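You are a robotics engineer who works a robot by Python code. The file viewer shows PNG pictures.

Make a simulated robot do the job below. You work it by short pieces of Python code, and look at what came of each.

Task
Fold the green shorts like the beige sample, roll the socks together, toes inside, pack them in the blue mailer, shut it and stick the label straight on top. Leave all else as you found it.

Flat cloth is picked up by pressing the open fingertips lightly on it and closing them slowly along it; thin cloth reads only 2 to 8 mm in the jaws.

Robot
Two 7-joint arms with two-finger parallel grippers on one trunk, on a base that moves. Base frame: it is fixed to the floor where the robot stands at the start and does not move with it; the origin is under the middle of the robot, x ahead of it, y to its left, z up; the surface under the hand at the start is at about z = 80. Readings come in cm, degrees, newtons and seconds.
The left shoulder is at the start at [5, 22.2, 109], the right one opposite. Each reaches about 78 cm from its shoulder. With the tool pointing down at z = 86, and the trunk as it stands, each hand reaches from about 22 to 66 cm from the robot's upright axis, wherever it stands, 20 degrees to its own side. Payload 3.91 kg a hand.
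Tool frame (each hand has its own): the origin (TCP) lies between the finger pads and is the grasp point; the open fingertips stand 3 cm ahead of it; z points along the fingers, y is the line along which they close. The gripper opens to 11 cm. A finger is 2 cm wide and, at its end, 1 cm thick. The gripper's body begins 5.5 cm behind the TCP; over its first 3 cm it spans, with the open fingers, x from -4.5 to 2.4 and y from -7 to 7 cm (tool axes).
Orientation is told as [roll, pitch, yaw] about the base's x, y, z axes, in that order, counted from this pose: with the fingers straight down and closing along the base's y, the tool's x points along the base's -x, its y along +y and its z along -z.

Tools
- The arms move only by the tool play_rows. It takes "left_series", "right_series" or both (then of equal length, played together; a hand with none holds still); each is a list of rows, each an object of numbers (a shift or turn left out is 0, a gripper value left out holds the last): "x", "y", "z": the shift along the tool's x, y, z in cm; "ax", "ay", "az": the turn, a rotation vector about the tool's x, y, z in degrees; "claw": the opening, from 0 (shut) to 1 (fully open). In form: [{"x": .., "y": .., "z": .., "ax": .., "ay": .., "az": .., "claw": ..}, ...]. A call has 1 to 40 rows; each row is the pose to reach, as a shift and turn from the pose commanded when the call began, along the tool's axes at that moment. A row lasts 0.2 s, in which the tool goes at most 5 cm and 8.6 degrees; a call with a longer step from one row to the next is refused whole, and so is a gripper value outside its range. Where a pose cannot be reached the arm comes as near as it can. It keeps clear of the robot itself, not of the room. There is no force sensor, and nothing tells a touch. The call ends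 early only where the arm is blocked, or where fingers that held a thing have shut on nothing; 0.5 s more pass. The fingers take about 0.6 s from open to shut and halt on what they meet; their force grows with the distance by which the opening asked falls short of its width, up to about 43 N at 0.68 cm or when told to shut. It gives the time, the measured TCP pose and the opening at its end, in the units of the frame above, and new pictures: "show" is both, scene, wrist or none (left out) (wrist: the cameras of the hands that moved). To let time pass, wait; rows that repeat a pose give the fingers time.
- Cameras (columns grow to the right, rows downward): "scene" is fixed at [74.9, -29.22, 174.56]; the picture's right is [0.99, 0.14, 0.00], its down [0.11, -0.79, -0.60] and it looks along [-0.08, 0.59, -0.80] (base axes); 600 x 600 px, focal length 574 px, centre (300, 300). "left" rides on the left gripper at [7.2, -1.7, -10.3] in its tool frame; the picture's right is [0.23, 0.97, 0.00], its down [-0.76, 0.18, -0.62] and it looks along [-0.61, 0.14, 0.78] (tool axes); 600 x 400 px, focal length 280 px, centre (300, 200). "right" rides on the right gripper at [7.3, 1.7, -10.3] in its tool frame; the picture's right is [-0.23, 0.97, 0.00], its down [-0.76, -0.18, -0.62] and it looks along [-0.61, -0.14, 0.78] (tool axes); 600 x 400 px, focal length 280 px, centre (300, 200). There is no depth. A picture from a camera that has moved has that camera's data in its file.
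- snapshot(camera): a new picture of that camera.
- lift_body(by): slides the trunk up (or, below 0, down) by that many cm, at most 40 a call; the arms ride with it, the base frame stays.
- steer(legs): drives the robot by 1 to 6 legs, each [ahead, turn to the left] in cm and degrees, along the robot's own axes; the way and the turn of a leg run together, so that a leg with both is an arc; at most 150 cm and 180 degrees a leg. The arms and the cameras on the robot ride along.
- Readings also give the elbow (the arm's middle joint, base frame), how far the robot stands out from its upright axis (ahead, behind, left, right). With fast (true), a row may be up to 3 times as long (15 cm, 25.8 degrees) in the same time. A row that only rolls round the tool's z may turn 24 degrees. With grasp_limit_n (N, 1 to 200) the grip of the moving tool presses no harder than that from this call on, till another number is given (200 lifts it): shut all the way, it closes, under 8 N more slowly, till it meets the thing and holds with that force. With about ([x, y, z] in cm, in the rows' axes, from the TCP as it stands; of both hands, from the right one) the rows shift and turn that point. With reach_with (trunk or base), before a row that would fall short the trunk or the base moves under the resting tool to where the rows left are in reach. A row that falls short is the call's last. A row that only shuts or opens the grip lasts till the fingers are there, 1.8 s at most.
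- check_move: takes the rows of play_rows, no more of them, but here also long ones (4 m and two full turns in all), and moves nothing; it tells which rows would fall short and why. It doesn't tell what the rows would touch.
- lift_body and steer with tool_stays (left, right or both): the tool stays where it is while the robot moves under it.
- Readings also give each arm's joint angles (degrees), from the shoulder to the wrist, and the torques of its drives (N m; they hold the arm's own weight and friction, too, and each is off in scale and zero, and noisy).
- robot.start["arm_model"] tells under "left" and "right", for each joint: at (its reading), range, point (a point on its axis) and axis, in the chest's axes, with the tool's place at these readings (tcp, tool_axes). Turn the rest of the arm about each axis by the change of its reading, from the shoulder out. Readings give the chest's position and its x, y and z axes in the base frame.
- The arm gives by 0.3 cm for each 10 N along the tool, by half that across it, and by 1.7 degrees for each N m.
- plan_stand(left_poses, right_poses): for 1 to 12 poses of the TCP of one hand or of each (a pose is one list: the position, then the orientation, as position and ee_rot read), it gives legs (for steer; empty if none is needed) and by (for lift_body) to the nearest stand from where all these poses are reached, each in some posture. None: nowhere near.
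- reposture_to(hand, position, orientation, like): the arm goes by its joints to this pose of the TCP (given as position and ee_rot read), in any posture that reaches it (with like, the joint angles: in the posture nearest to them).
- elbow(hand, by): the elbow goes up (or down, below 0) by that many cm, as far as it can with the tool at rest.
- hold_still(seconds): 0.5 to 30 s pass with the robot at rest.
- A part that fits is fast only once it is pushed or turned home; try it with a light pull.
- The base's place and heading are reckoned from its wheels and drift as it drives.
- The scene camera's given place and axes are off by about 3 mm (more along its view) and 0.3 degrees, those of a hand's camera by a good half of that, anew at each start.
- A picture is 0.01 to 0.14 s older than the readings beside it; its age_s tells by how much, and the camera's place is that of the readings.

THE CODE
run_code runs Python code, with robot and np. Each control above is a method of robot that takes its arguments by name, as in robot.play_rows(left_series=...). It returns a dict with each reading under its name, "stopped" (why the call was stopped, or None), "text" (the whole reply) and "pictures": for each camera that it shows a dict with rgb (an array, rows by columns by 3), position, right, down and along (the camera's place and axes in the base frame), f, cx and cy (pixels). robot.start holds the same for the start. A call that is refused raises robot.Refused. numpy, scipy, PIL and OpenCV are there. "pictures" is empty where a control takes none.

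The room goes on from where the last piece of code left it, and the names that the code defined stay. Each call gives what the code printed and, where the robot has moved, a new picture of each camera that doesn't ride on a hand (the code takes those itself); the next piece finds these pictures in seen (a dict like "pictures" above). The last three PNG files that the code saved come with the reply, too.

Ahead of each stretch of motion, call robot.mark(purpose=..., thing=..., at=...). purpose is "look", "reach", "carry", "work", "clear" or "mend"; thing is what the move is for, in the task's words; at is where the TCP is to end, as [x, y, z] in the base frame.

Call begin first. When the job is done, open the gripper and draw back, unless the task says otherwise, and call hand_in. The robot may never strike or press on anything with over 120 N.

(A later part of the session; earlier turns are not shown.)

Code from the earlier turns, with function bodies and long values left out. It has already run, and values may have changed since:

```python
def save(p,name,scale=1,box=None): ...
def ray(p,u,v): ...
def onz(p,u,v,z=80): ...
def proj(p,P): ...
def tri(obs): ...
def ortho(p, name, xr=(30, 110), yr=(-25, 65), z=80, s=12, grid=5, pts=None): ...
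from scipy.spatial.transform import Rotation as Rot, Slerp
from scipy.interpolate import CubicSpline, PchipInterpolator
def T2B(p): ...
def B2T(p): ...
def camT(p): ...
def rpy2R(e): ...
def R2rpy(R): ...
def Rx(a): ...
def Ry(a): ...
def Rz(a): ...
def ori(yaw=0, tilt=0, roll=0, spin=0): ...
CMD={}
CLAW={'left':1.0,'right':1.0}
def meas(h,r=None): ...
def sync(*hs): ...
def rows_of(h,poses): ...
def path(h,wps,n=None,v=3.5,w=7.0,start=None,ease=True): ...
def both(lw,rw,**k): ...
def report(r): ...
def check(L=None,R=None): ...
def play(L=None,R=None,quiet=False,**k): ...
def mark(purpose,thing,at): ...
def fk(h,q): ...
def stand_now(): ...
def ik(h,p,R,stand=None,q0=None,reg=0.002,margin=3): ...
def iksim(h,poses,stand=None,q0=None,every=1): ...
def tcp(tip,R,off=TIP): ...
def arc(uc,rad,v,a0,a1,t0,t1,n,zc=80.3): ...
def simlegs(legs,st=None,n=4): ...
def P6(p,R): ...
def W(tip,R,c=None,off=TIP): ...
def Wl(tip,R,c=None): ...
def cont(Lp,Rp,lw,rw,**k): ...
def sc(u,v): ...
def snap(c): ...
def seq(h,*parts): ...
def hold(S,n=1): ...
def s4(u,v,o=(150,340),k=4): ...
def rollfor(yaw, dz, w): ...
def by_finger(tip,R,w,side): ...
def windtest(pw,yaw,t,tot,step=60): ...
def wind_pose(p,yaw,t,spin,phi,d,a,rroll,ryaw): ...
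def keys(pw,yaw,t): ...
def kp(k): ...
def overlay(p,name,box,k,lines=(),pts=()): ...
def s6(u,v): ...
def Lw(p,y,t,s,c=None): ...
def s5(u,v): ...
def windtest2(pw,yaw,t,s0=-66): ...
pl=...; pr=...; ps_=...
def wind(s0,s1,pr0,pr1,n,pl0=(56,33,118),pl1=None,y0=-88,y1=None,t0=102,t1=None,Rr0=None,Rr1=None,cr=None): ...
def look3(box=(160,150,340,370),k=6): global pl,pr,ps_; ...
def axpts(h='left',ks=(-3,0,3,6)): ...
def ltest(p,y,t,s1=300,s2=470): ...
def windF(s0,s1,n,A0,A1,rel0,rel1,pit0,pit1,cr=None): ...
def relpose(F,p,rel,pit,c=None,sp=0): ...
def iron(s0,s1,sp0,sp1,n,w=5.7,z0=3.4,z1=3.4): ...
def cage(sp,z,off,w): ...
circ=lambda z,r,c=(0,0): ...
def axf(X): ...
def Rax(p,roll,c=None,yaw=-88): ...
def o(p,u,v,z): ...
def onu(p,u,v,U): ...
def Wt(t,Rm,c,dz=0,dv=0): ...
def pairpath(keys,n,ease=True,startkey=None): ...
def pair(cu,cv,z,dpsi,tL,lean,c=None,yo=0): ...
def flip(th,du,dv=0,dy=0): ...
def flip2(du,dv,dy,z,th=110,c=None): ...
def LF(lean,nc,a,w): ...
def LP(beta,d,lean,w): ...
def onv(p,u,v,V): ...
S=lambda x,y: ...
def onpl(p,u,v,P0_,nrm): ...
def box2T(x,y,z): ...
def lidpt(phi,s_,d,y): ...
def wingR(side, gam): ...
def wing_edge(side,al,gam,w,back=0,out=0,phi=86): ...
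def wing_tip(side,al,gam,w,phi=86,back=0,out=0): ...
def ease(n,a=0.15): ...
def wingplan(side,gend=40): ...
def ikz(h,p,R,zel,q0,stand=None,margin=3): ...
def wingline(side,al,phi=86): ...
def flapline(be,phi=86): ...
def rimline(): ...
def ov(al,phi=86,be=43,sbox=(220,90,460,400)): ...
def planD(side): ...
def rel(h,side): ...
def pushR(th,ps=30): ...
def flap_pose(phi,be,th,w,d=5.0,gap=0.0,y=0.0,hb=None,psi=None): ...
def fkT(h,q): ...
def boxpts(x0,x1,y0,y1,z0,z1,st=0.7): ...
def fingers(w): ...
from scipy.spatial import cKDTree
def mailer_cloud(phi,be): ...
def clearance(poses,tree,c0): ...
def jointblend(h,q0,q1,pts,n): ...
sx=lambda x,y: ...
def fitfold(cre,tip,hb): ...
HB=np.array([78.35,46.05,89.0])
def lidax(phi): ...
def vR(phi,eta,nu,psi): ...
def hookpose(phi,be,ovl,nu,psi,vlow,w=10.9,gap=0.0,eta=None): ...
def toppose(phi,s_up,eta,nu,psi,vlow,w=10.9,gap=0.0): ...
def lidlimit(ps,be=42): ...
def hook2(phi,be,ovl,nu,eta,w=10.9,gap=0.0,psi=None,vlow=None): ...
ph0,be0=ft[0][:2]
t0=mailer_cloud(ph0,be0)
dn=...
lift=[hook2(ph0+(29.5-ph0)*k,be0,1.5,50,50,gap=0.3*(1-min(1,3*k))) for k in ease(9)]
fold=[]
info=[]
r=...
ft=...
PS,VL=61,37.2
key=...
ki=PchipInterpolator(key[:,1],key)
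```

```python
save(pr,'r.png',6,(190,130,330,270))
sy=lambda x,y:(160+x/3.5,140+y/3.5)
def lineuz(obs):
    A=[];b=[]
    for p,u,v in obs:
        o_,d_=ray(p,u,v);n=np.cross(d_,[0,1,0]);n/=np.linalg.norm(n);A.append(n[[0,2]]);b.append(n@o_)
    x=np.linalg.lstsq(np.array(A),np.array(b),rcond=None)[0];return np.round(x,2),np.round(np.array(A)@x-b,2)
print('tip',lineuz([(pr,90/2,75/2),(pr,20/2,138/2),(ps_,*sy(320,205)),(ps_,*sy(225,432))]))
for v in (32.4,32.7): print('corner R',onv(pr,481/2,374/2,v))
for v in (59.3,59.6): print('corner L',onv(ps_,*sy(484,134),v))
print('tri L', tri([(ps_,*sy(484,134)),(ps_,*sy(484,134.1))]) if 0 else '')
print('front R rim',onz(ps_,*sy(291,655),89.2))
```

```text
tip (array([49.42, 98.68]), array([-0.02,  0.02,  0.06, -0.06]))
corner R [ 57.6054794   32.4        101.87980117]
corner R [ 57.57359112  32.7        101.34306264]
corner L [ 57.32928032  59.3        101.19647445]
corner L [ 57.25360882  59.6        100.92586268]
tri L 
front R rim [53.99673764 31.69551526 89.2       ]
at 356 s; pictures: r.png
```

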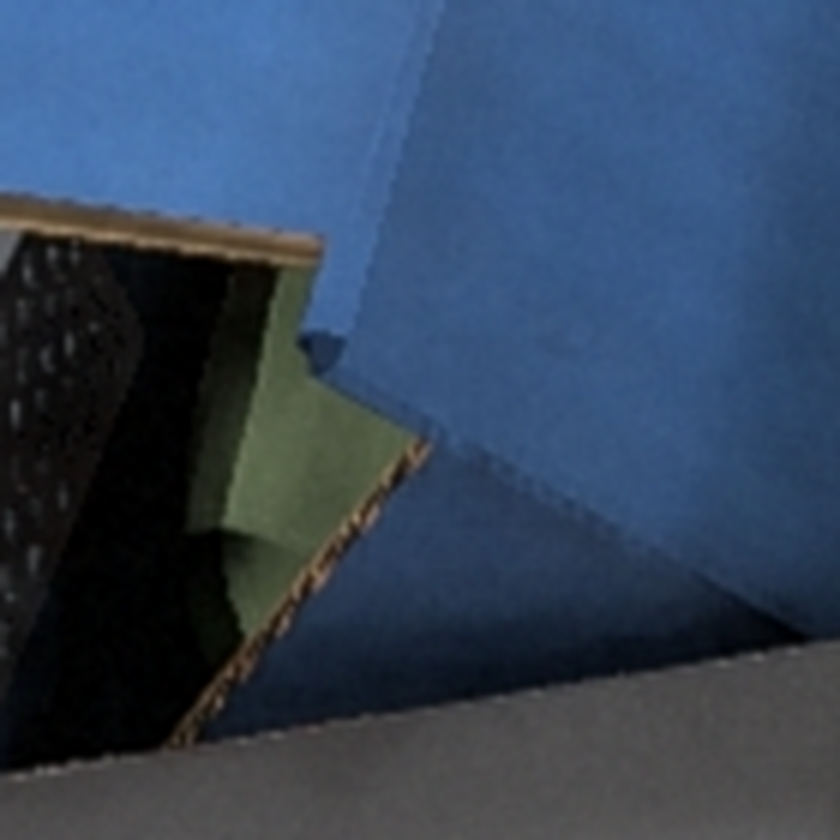

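```python
LL=23.85;FL=8.2
def mailer_cloud(phi,be):
    P=[boxpts(-24.3,0.05,-14.25,14.25,-9,0.2,0.5)+HB]
    P.append([lidpt(phi,s,-0.18,y) for s in np.linspace(0,LL+.2,60) for y in np.arange(-13.5,13.6,.5)])
    P.append([lidpt(phi,s,d,sd*13.5) for sd in (-1,1) for s in np.arange(0,23,.5) for d in np.arange(0,8.1,.5) if s<23-d*0.31 and d<s*1.2])
    b=np.radians(be);P.append([lidpt(phi,LL+l*np.cos(b)+t*np.sin(b),l*np.sin(b)-t*np.cos(b),y) for t in (.18,-.18) for l in np.linspace(0,FL,22) for y in np.arange(-12.75,12.8,.25) if not(l>FL-1.8 and abs(y)>10.95 and np.hypot(l-FL+1.8,abs(y)-10.95)>1.8)])
    return cKDTree(np.vstack(P))
key=np.array([(29.3,43,0.8,0,0.3),(29.3,55,0.8,8,0.25),(29.3,70,0.8,16,0.2),(29.2,85,0.75,22,0.1),(29,104,0.65,25,0.05)])
ki=PchipInterpolator(key[:,1],key)
def fpose(be,du=None):
    phi,be,ovl,nu,gp=ki(be);ps,inf=hookpose(phi,be,ovl,nu,PS,VL,gap=gp)
    du=0.15+0.4*min(1,(be-43)/40) if du is None else du
    return (ps[0]+np.array([du,0,0]),ps[1],None)
s0=fpose(43);p0,R0_=CMD['right'];sl_=Slerp([0,1],Rot.from_matrix([R0_,s0[1]]))
front=np.array([-0.87,0,0.49])
back=path('right',[(0.55*p0+0.45*s0[0]+[-0.3,-4.3,0.6],sl_(0.45).as_matrix(),None),(s0[0]+front*1.0+[0,-2.6,0.1],s0[1],None),(s0[0]+front*0.5,s0[1],None)],n=11)
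t1=mailer_cloud(29.3,43);print(clearance(back,t1,10.9/11))
f1=[fpose(43+29*k) for k in ease(9)]
print(np.round(s0[0]+s0[1]@[-1,-5.45,3],2))
r=check(None,back+f1)
```

```text
[(1.0, 0.2, 91.7), (2.2, 0.4, 92.3), (3.6, 0.5, 93.2), (4.6, 0.6, 94.1), (5.1, 0.7, 95.1), (5.0, 0.3, 96.4), (4.6, 0.7, 97.7), (3.8, 0.5, 98.6), (2.7, 0.5, 98.6), (1.7, 0.4, 98.4), (1.3, 0.4, 98.3)]
[49.3  37.2  98.21]
every row is in reach
at 356 s; pictures: scene
```

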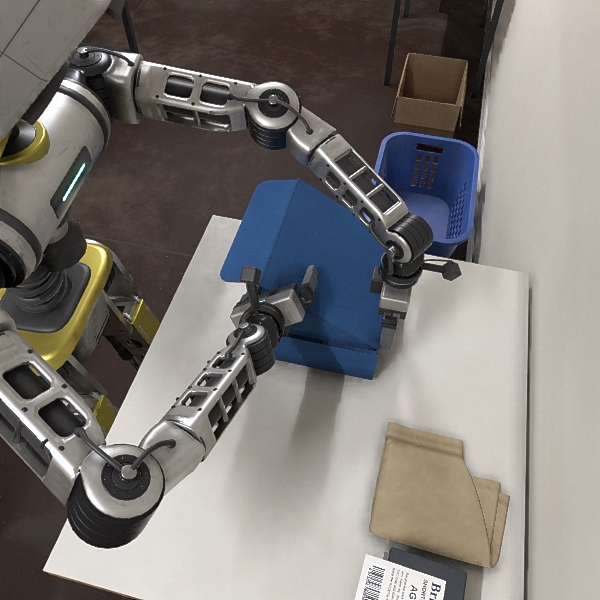

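```python
back=path('right',[(0.55*p0+0.45*s0[0]+[-0.5,-5.3,1.0],sl_(0.45).as_matrix(),None),(s0[0]+front*1.2+[0,-3.0,0.3],s0[1],None),(s0[0]+front*0.5,s0[1],None)],n=11)
print(clearance(back,t1,10.9/11))
r=check(None,back)
if 'every row' in r['text']:
    mark('mend','front flap of the mailer',back[-1][0])
    r=play(None,back)
    look3()
    P_,R_=meas('right') if 0 else (None,None)
    p,R,_=back[-1];edge=[p+R@[-1,-5.45,3],p+R@[-1,-5.45,-3]]
    s,n=lidax(29.3);T_=HB+s*LL+(s*np.cos(np.radians(43))+n*np.sin(np.radians(43)))*FL
    tipl=[np.array([T_[0],v,T_[2]+0.18]) for v in (34,45,57)]
    overlay(pr,'r.png',(120,100,330,270),5,[edge,tipl]);save(ps_,'s.png',6,(180,170,340,350))
```

```text
[(1.1, 0.2, 91.7), (2.6, 0.4, 92.3), (4.3, 0.6, 93.3), (5.5, 0.8, 94.3), (6.1, 0.9, 95.3), (6.0, 0.9, 96.6), (5.3, 0.9, 98.0), (4.2, 0.7, 98.9), (2.9, 0.6, 98.8), (1.8, 0.4, 98.4), (1.3, 0.4, 98.3)]
every row is in reach
left T [79.38 40.97 90.01] err [-0.01 -0.03  0.01] rot err 0.2 z [ 0. -0. -1.] w 10.98 q [86.2, 4.4, -116.1, 41.8, -72.3, 69.8, 30.6] elb [ 55.  53. 118.]
right T [ 54.11  36.7  101.63] err [-0.16 -0.09 -0.03] rot err 0.7 z [-0.24  0.87 -0.43] w 10.81 q [87.2, 34.1, -110.2, 114.8, -36.3, 17.9, -85.0] elb [ 55.  -7. 119.]
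base T [22.1 28.1] hd 4.2 chest z 121.23 out [68.0, 29.0, 30.0, 44.0] stopped None t 359.1
at 359 s; pictures: scene, l.png, r.png, s.png
```

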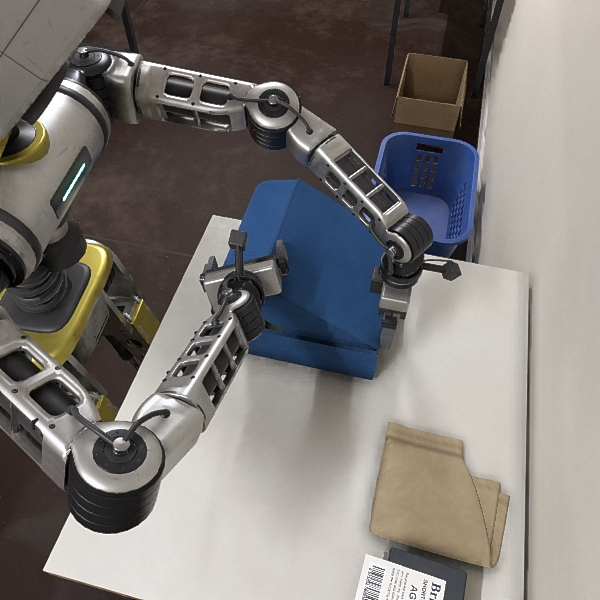

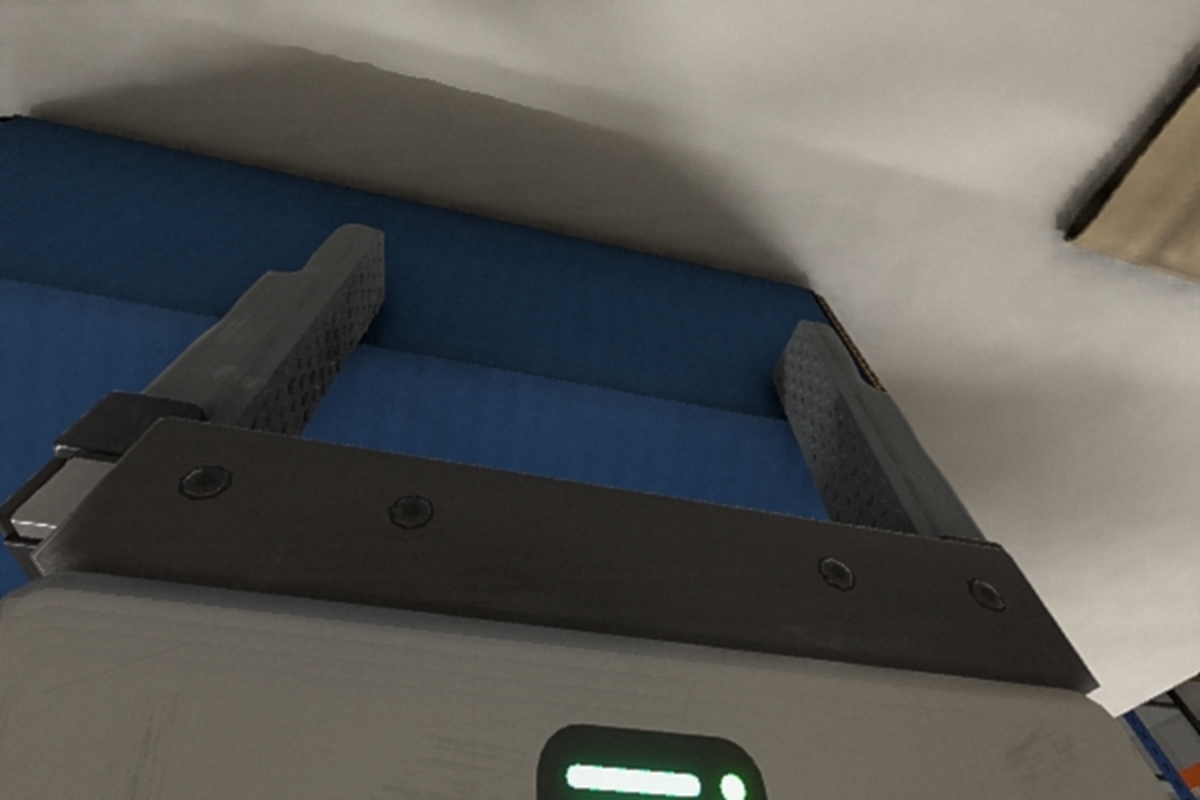

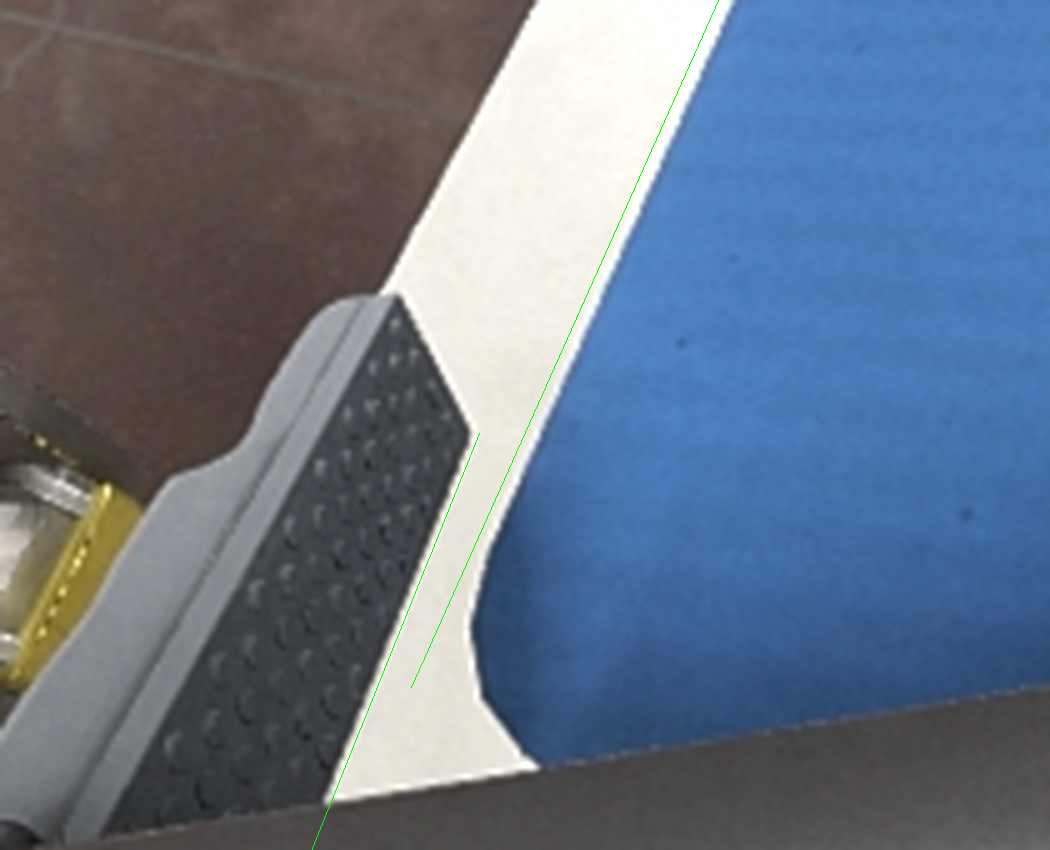

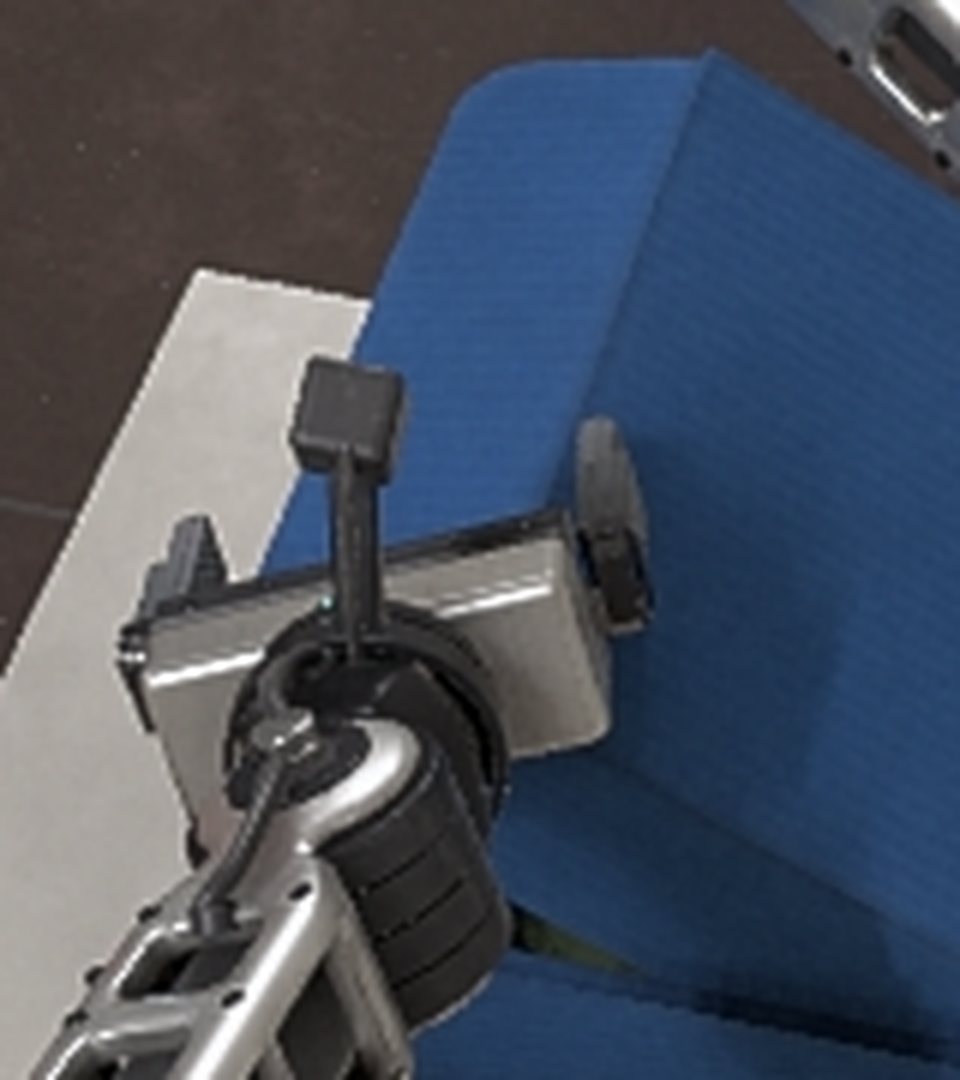

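```python
oc=np.array([59.82,36.23,96.3])+fold[-1][1]@np.array([7.3,1.7,-10.3]);d_old=np.array([49.42,98.68])-oc[[0,2]];n1=np.array([-d_old[1],d_old[0]]);n1/=np.linalg.norm(n1)
for px in ((120+735/5,100),(120+520/5,100+490/5)):
    o_,d_=ray(pr,*px);n2=np.cross(d_,[0,1,0]);n2/=np.linalg.norm(n2)
    print(np.linalg.solve([n1,n2[[0,2]]],[n1@oc[[0,2]],n2@o_]))
print(oc,pr['position'])
for k_,px in enumerate(((490,560),(470,630),(482,698),(540,770))): print(onz(pr,120+px[0]/5,100+px[1]/5,98.8+0.08*k_))
print('F now',np.array([54.11,36.7,101.63])+back[-1][1]@[-1,-5.4,3])
```

```text
[49.91644156 99.16088796]
[49.91437156 99.15888281]
[ 57.95912637  29.49570755 106.95159399] [ 55.77513887  30.80886373 112.8       ]
[49.76760204 35.5994874  98.8       ]
[49.91175687 34.75934695 98.88      ]
[50.36065222 34.07233072 98.96      ]
[51.24844174 33.50472614 99.04      ]
F now [48.74783336 37.1299411  98.43276376]
at 359 s; pictures: none, as the robot has not moved
```

```python
key[:,2]=(0.65,0.7,0.75,0.7,0.6);ki=PchipInterpolator(key[:,1],key)
def fpose(be):
    phi,be,ovl,nu,gp=ki(be);ps,inf=hookpose(phi,be,ovl,nu,PS,VL,gap=gp)
    return (ps[0]+np.array([0.4+0.25*min(1,(be-43)/40),0.15,0]),ps[1],None)
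f1=[fpose(43+31*k) for k in ease(9)]
mark('work','front flap of the mailer',f1[-1][0])
r=play(None,f1)
look3();ov(89,29.3,74,(160,140,440,420))
```

```text
left T [79.4  40.97 90.02] err [ 0.01 -0.03  0.02] rot err 0.2 z [ 0. -0. -1.] w 10.98 q [86.2, 4.4, -116.1, 41.8, -72.4, 69.7, 30.7] elb [ 55.  53. 118.]
right T [55.82 36.87 99.08] err [-0.26 -0.12 -0.04] rot err 0.5 z [-0.1   0.87 -0.48] w 10.84 q [91.3, 31.0, -118.3, 115.3, -47.9, 5.9, -90.0] elb [ 56.  -6. 121.]
base T [22.2 28.1] hd 4.2 chest z 121.23 out [68.0, 29.0, 30.0, 43.0] stopped None t 361.2
at 361 s; pictures: scene, r.png, l.png, s.png
```

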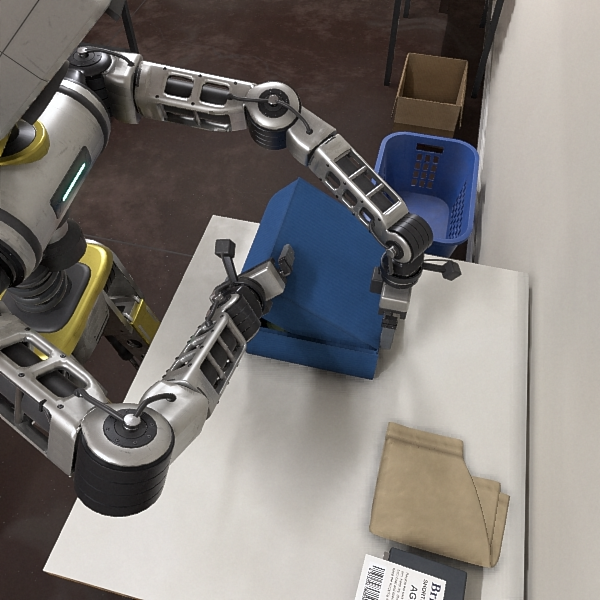

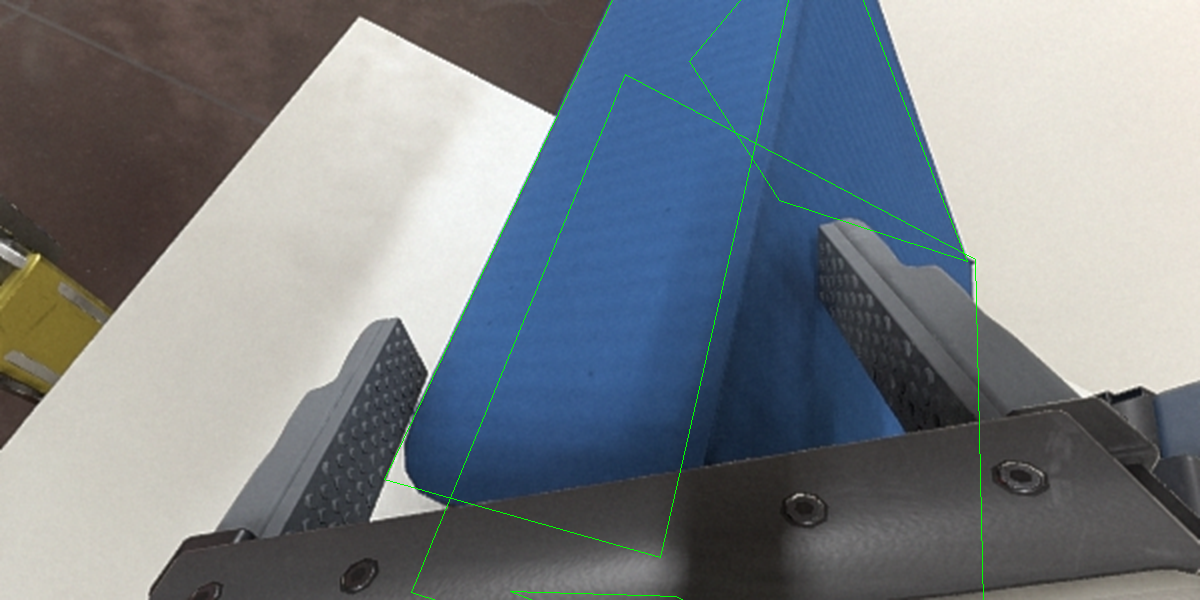

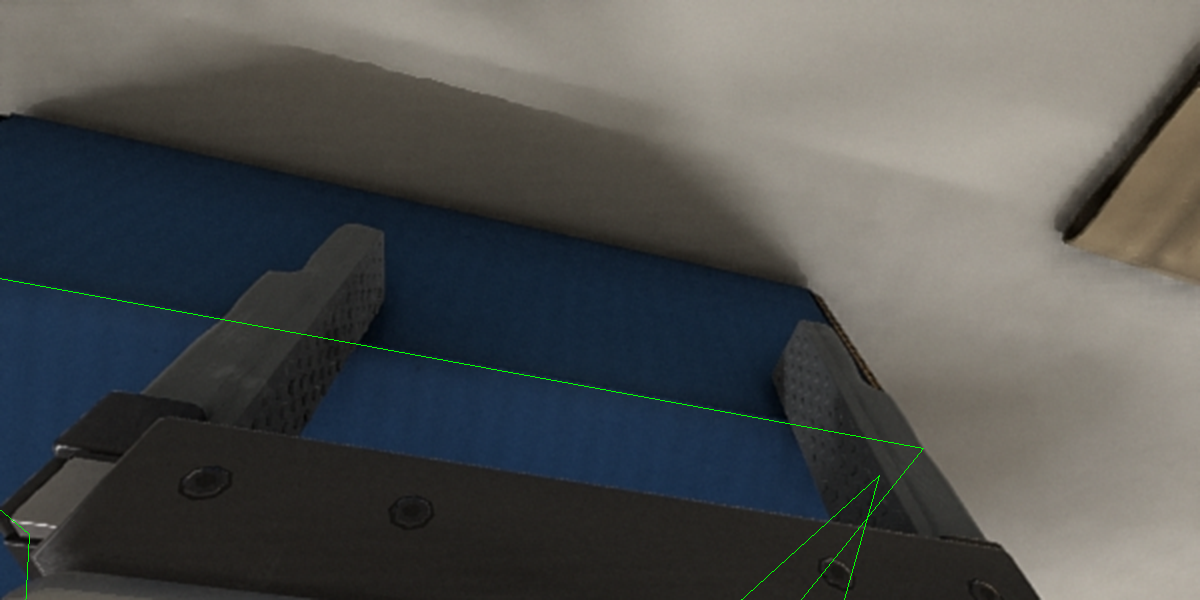

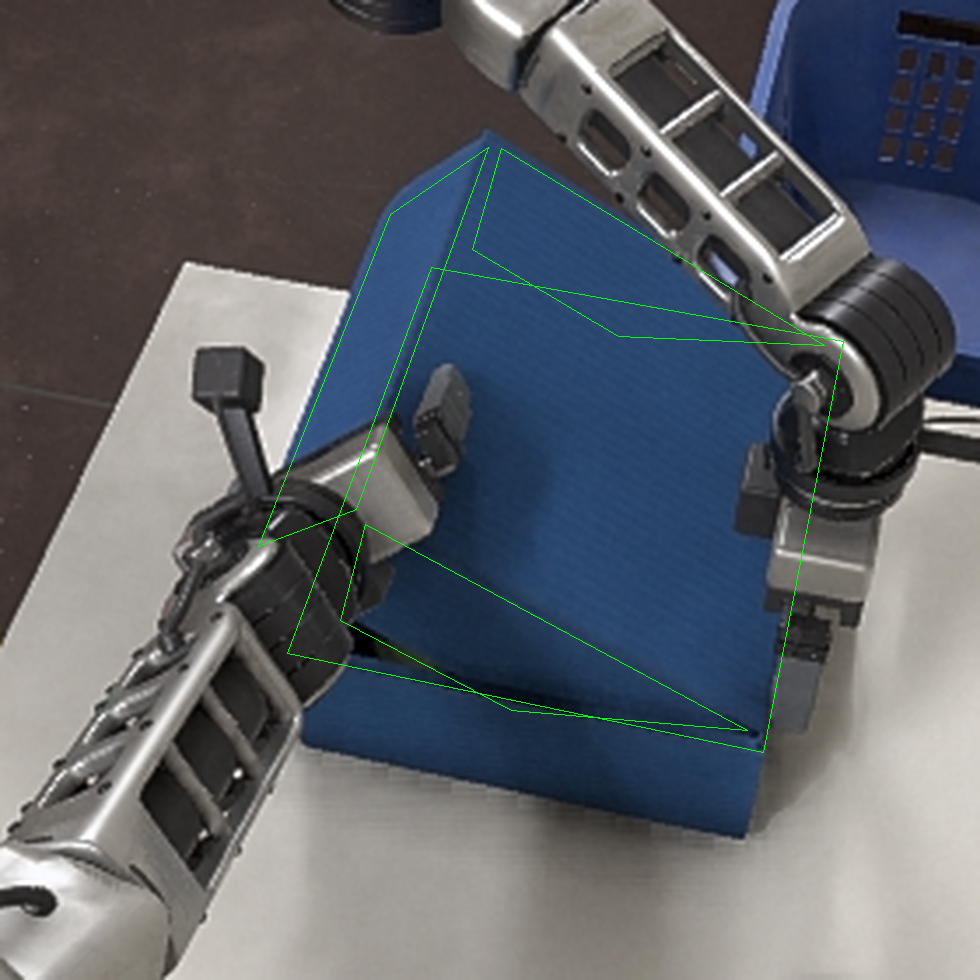

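```python
f2=[fpose(74+30*k) for k in ease(9)]
tr_=[]
for k in np.arange(1,9)/8:
    ps,inf=hookpose(29-4.5*k,104+1.0*k,0.6-3.7*k,25+2*k,PS,VL,gap=0.05,eta=55.5-3.5*k)
    tr_.append((ps[0]+np.array([0.65,0.15*(1-k),0]),ps[1],min(ps[2],10.9/11)))
print([round(p[2]*11,2) for p in tr_],np.round(f2[-1][0],2),np.round(tr_[0][0],2),np.round(tr_[-1][0],2))
r=check(None,f2+tr_)
if 'every row' in r['text']:
    mark('work','front flap of the mailer',tr_[-1][0])
    r=play(None,f2+tr_,grasp_limit_n=25)
    look3();ov(89,24.5,105,(160,140,440,420))
```

```text
[np.float64(10.57), np.float64(10.04), np.float64(9.51), np.float64(8.97), np.float64(8.43), np.float64(7.88), np.float64(7.33), np.float64(6.78)] [59.99 36.66 96.75] [59.95 36.52 96.81] [58.64 35.78 97.62]
every row is in reach
left T [79.34 40.99 90.  ] err [-0.05 -0.01 -0.  ] rot err 0.2 z [ 0. -0. -1.] w 10.98 q [86.2, 4.5, -116.1, 41.9, -72.3, 69.8, 30.6] elb [ 55.  53. 118.]
right T [58.46 35.66 97.56] err [-0.18 -0.12 -0.06] rot err 0.5 z [ 0.02  0.87 -0.49] w 6.74 q [93.1, 31.1, -123.5, 114.5, -46.4, -1.7, -86.2] elb [ 56.  -6. 121.]
base T [22.1 28.1] hd 4.2 chest z 121.23 out [68.0, 29.0, 30.0, 43.0] stopped None t 365.0
at 366 s; pictures: scene, r.png, l.png, s.png
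```

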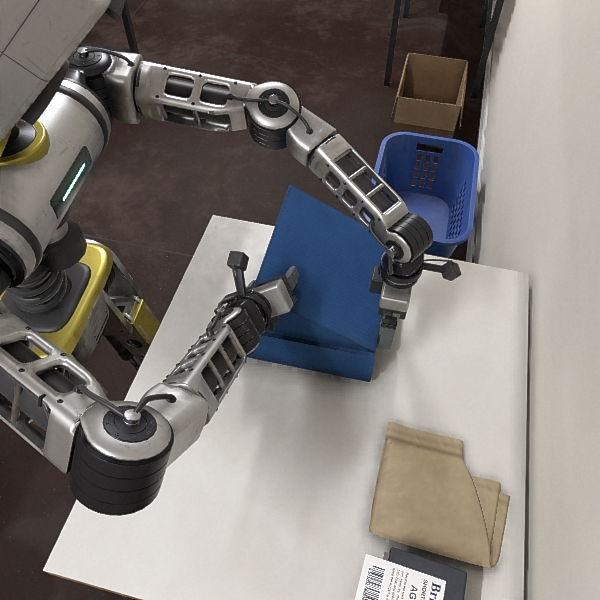

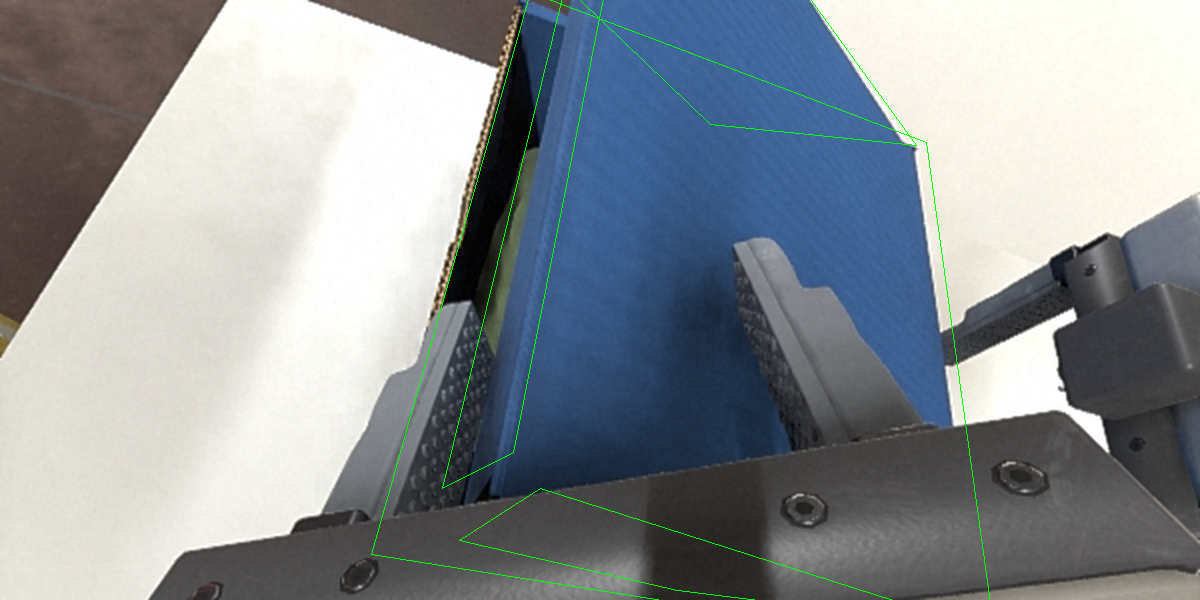

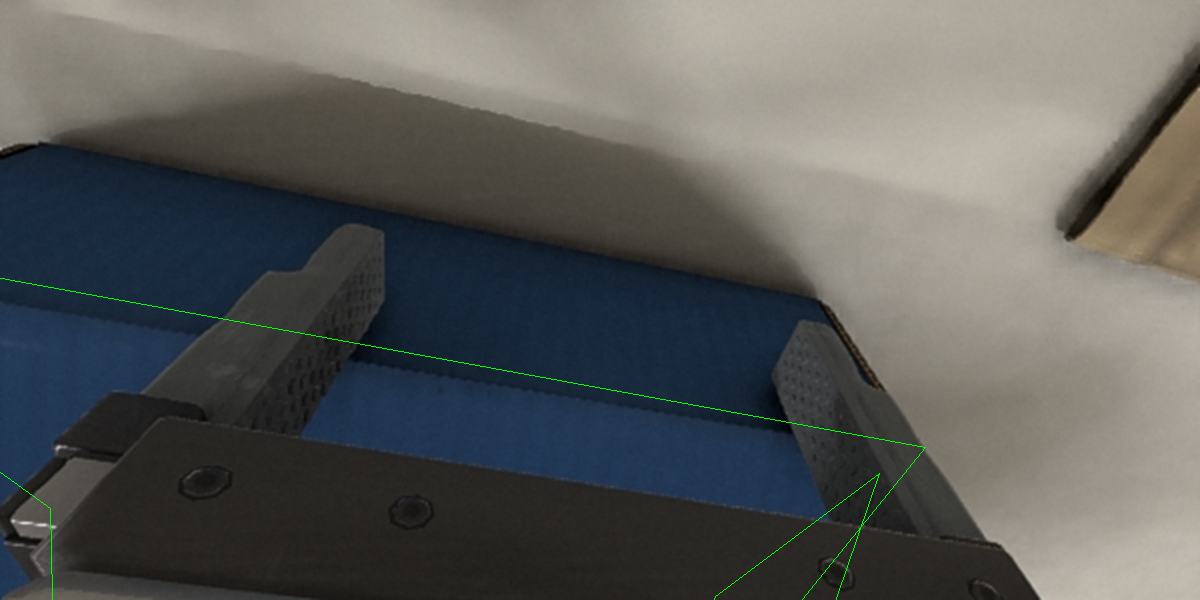

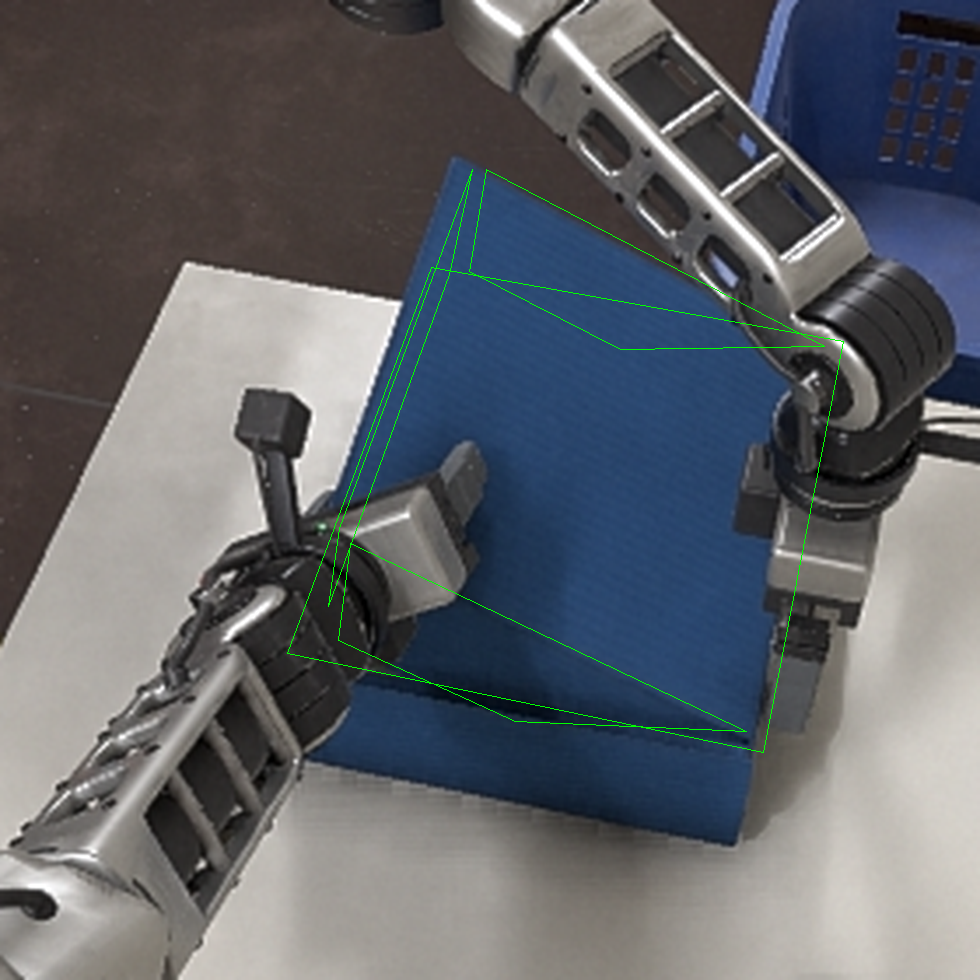

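```python
print('back bottom',onz(pl,42/2,143/2,80),onz(pl,820/2,300/2,80))
print('hinge',onz(pl,2/2,305/2,89.15),onz(pl,788/2,432/2,89.15))
print('front rim',onz(pr,520/2,4/2,89.2),onz(pr,441/2,300/2,89.2))
print('crease',lineuz([(pr,575/2,40/2),(pr,512/2,420/2),(ps_,*sy(445,175)),(ps_,*sy(345,460))]))
print('tip if z=90.8',onz(pr,558/2,60/2,90.8),onz(pr,502/2,330/2,90.8))
print('BR bottom',onz(ps_,*sy(737,846),80))
save(pr,'r.png',4,(170,0,370,260))
```

```text
back bottom [77.5634527 60.001419  80.       ] [77.97095491 31.54684055 80.        ]
hinge [77.68561793 54.33051884 89.15      ] [78.08441332 35.5823764  89.15      ]
front rim [53.49296853 59.13176742 89.2       ] [53.72368051 41.33285453 89.2       ]
crease (array([ 56.34, 101.35]), array([ 0.15, -0.13,  0.18, -0.2 ]))
tip if z=90.8 [55.96281351 54.0630934  90.8       ] [56.19509326 39.85482714 90.8       ]
BR bottom [78.0936955  31.47622483 80.        ]
at 366 s; pictures: r.png
```

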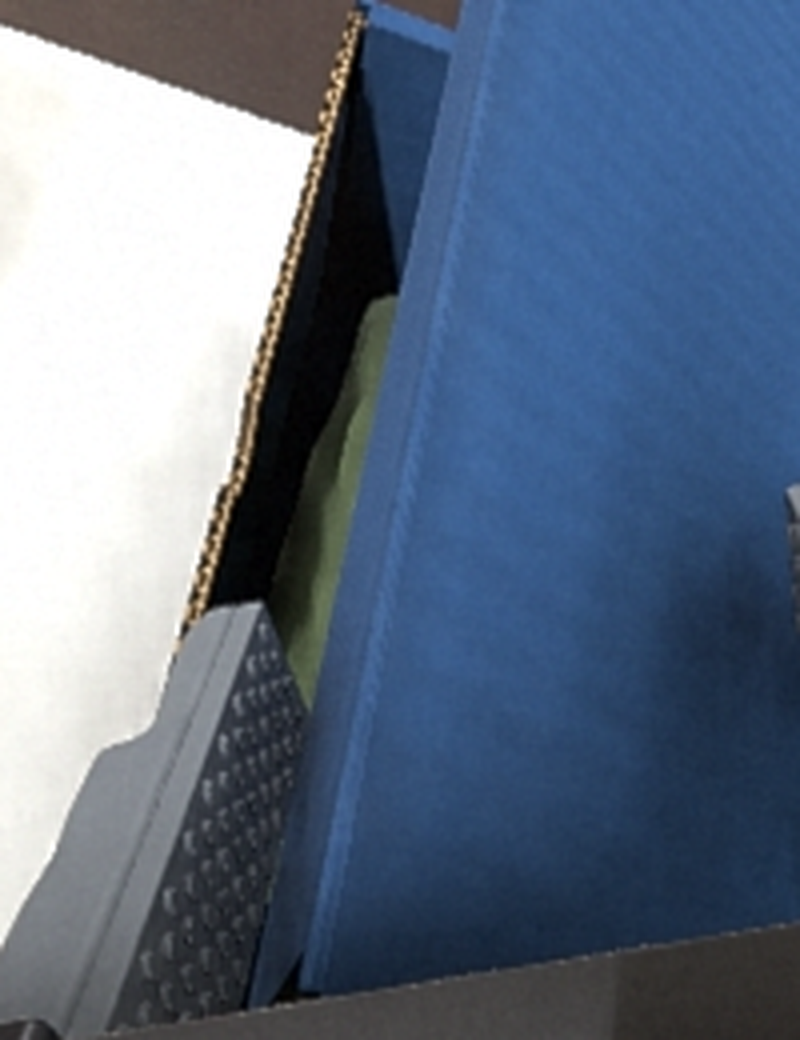

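```python
HB=np.array([77.95,45.55,89.0])
p0,R0_=CMD['right'];w_=CLAW['right']*11
U=p0+R0_@[-1,w_/2,3];F=p0+R0_@[-1,-w_/2,3];dU=U-HB
sU=np.hypot(dU[0],dU[2]);phU=np.degrees(np.arctan2(dU[2],-dU[0]))-np.degrees(0.18/sU);print(U,F,sU,phU)
def rotH(ps,d):
    Q=Rot.from_euler('y',-d,degrees=True).as_matrix();return (HB+Q@(ps[0]-HB),Q@ps[1],None)
ins=[rotH((p0,R0_),(phU-16.6)*k) for k in (0.1,0.3,0.55,0.78,0.94)]
print([np.round(p+R@[-1,-w_/2-1,3],1) for p,R,_ in ins])
def top2(phi,eta,nu,gap=0.0):
    s,n=lidax(phi);R,a,b,chi=vR(phi,eta,nu,PS);Uu=HB+s*sU-n*(0.18+gap);Uu[1]=U[1]
    return (Uu-R@[-1,w_/2,3],R,None)
rollk=[(16.6,50,27),(16,45,26),(15,39,24),(13.6,32.5,22),(12,26,19),(10.5,21,17),(9.7,18,15)]
ins+=[top2(*k) for k in rollk]
for ps,ph in zip(ins[4:],[17.1]+[k[0] for k in rollk]):
    p,R,_=ps;print(ph,np.round(p+R@[-1,-w_/2,3],1),np.round(p+R@[-1,-w_/2-1,3],1),clearance([ps],mailer_cloud(ph,90+ph-3),w_/11))
r=check(None,ins)
```

```text
[62.13460266 38.74669963 96.93876239] [56.27814949 37.2        93.89008584] 17.696065704212003 26.07221166834424
[array([55.3, 37. , 93.1]), array([55.2, 37. , 92.3]), array([55.1, 37. , 91.4]), array([55. , 37. , 90.5]), array([55. , 37. , 89.9])]
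17.1 [55.8 37.2 90.5] [55.  37.  89.9] [(1.2, 0.0, 89.9)]
16.6 [55.5 37.3 90.6] [54.7 37.1 90. ] [(1.2, 0.0, 90.0)]
16 [55.2 37.5 90.8] [54.3 37.4 90.3] [(1.3, 0.1, 90.3)]
15 [54.8 37.8 91. ] [53.9 37.6 90.6] [(1.5, 0.0, 90.6)]
13.6 [54.4 38.1 91.2] [53.5 38.  90.8] [(1.5, 0.0, 90.8)]
12 [54.1 38.3 91.2] [53.1 38.2 91. ] [(1.6, 0.2, 91.0)]
10.5 [53.9 38.5 91.2] [52.9 38.4 91. ] [(1.8, 0.3, 91.0)]
9.7 [53.8 38.6 91.2] [52.8 38.5 91. ] [(1.8, 0.3, 91.0)]
every row is in reach
at 366 s; pictures: scene
```

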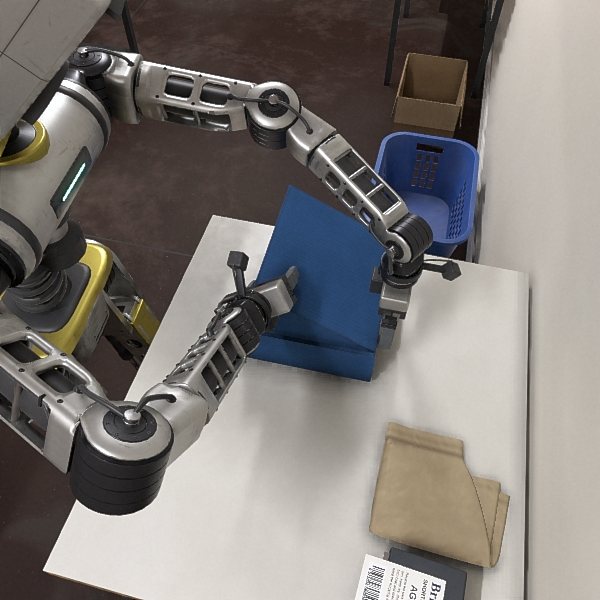

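```python
def top2(phi,eta,nu,w,gap=0.0):
    s,n=lidax(phi);R,a,b,chi=vR(phi,eta,nu,PS);Uu=HB+s*sU-n*(0.18+gap);Uu[1]=U[1]
    return (Uu-R@[-1,w/2,3],R,w/11)
rollk=[(16.6,50,27,w_),(16,45,26,w_),(15,39,24,w_),(13.6,32.5,22,w_+.5),(12,26,19,w_+1),(10.5,21,17,w_+1.5),(9.7,18,15,w_+2)]
ins=ins[:5]+[top2(*k) for k in rollk]
r=check(None,ins)
if 'every row' in r['text']:
    mark('work','lid of the mailer',ins[-1][0])
    r=play(None,ins)
    YB=0.9
    look3();ov(89,9.7,98,(160,170,440,420))
```

```text
every row is in reach
left T [79.34 40.99 90.01] err [-0.05 -0.01  0.01] rot err 0.2 z [ 0. -0. -1.] w 10.98 q [86.2, 4.5, -116.1, 41.9, -72.3, 69.8, 30.6] elb [ 55.  53. 118.]
right T [55.82 36.31 93.83] err [-0.1  -0.17 -0.01] rot err 0.3 z [ 0.04  0.87 -0.48] w 8.76 q [86.8, 28.7, -125.3, 115.4, -33.1, -9.5, -81.9] elb [ 56.  -5. 119.]
base T [22.1 28.1] hd 4.2 chest z 121.22 out [68.0, 29.0, 30.0, 42.0] stopped None t 368.4
at 368 s; pictures: scene, r.png, l.png, s.png
```

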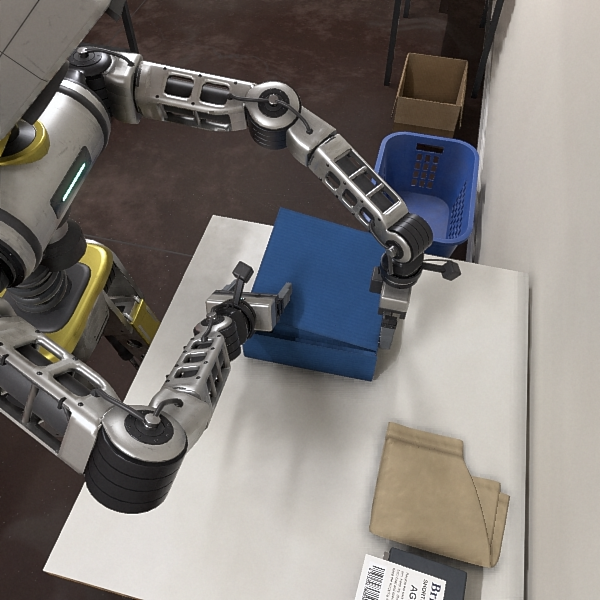

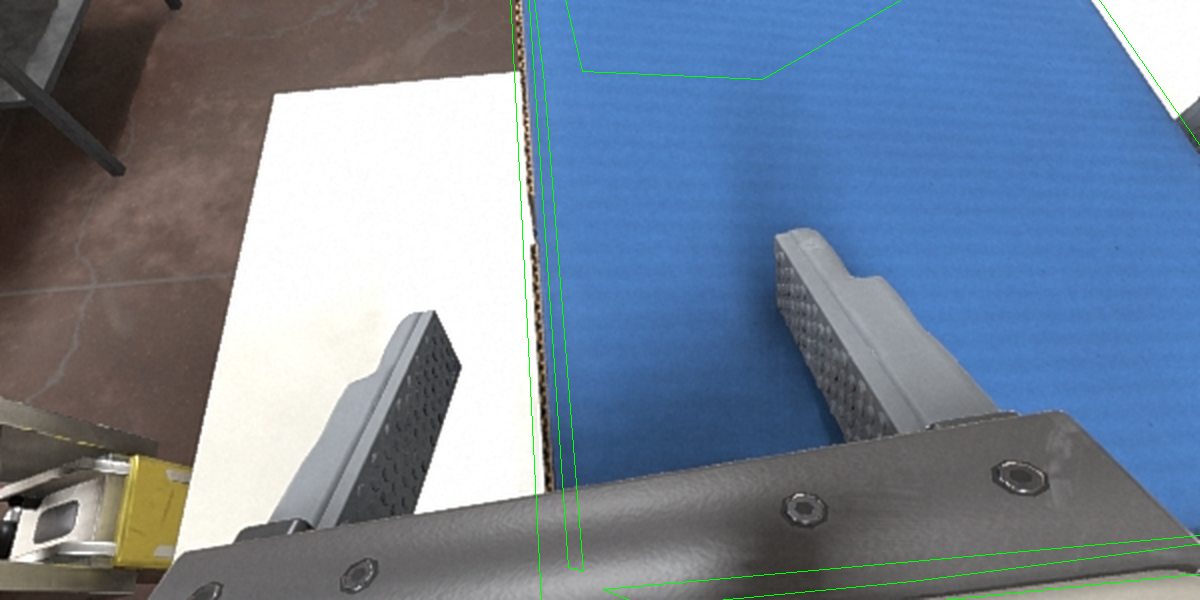

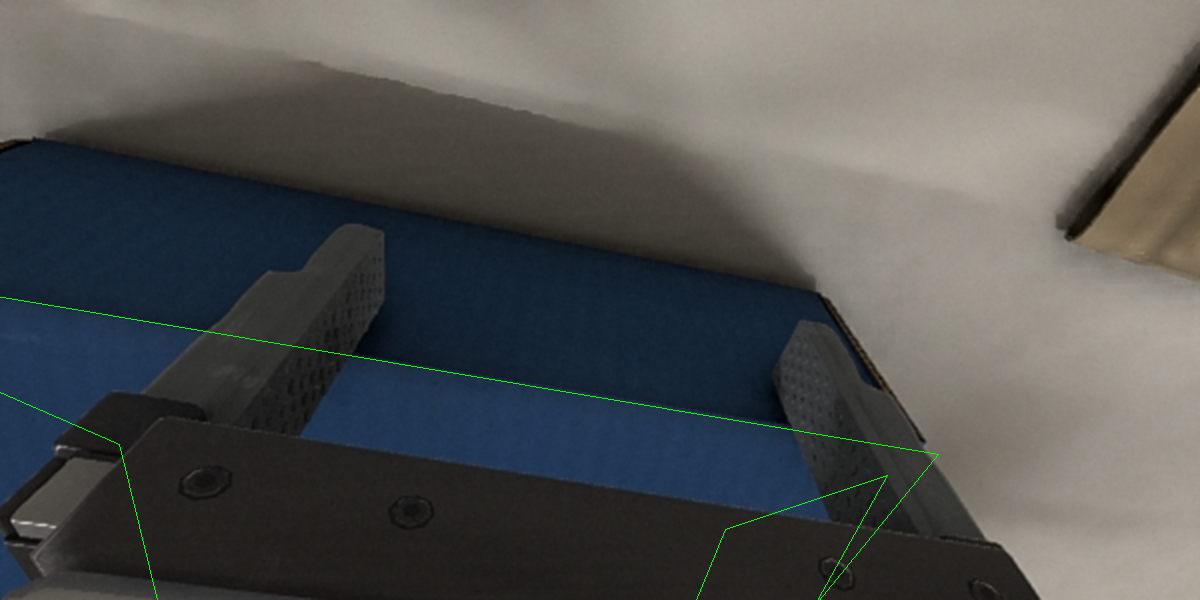

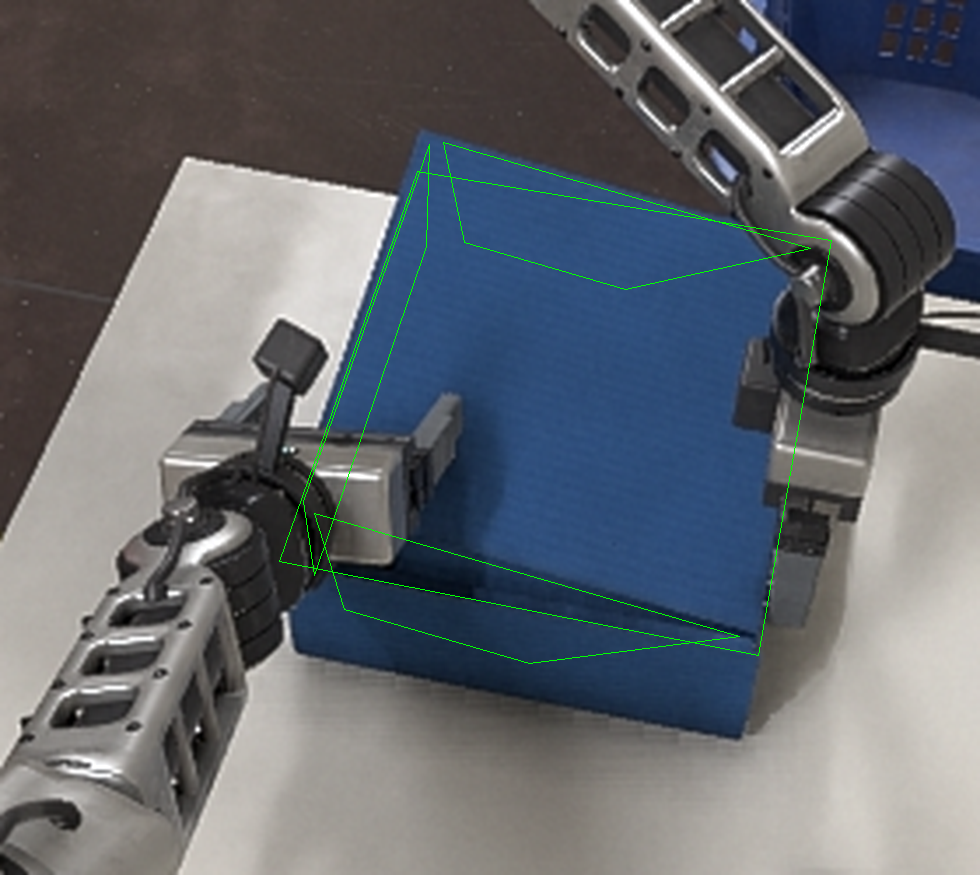

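```python
w2=CLAW['right']*11
cl=[top2(ph,18-(9.7-ph)*0.9,15-(9.7-ph)*0.7,w2) for ph in (8.7,6.8,4.7,2.7,1.1,0.1,-0.5)]
cl=[(p,R,None) for p,R,c in cl]
print([np.round(p+R@[-1,w2/2,3],2) for p,R,_ in cl][-1],clearance(cl[-1:],mailer_cloud(0,90),w2/11))
mark('work','lid of the mailer',cl[-1][0])
r=play(None,cl)
print(r['right_joint torques'])
look3();save(ps_,'s.png',5,(220,200,420,400))
```

```text
[60.25 38.75 89.03] [(1.5, 0.0, 87.4)]
left T [79.34 41.   90.01] err [-0.05 -0.    0.01] rot err 0.2 z [ 0. -0. -1.] w 10.98 q [86.2, 4.5, -116.1, 41.9, -72.3, 69.8, 30.6] elb [ 55.  53. 118.]
right T [55.43 36.44 90.6 ] err [-0.13 -0.12 -0.02] rot err 0.6 z [ 0.07  0.87 -0.48] w 8.76 q [80.3, 28.0, -124.7, 112.2, -36.8, -11.6, -83.7] elb [ 56.  -4. 115.]
base T [22.1 28.1] hd 4.2 chest z 121.22 out [68.0, 29.0, 30.0, 42.0] stopped None t 370.2
[12.9, 0.57, 4.01, -0.1, -0.13, -0.18, 0.12]
at 370 s; pictures: scene, r.png, l.png, s.png
```

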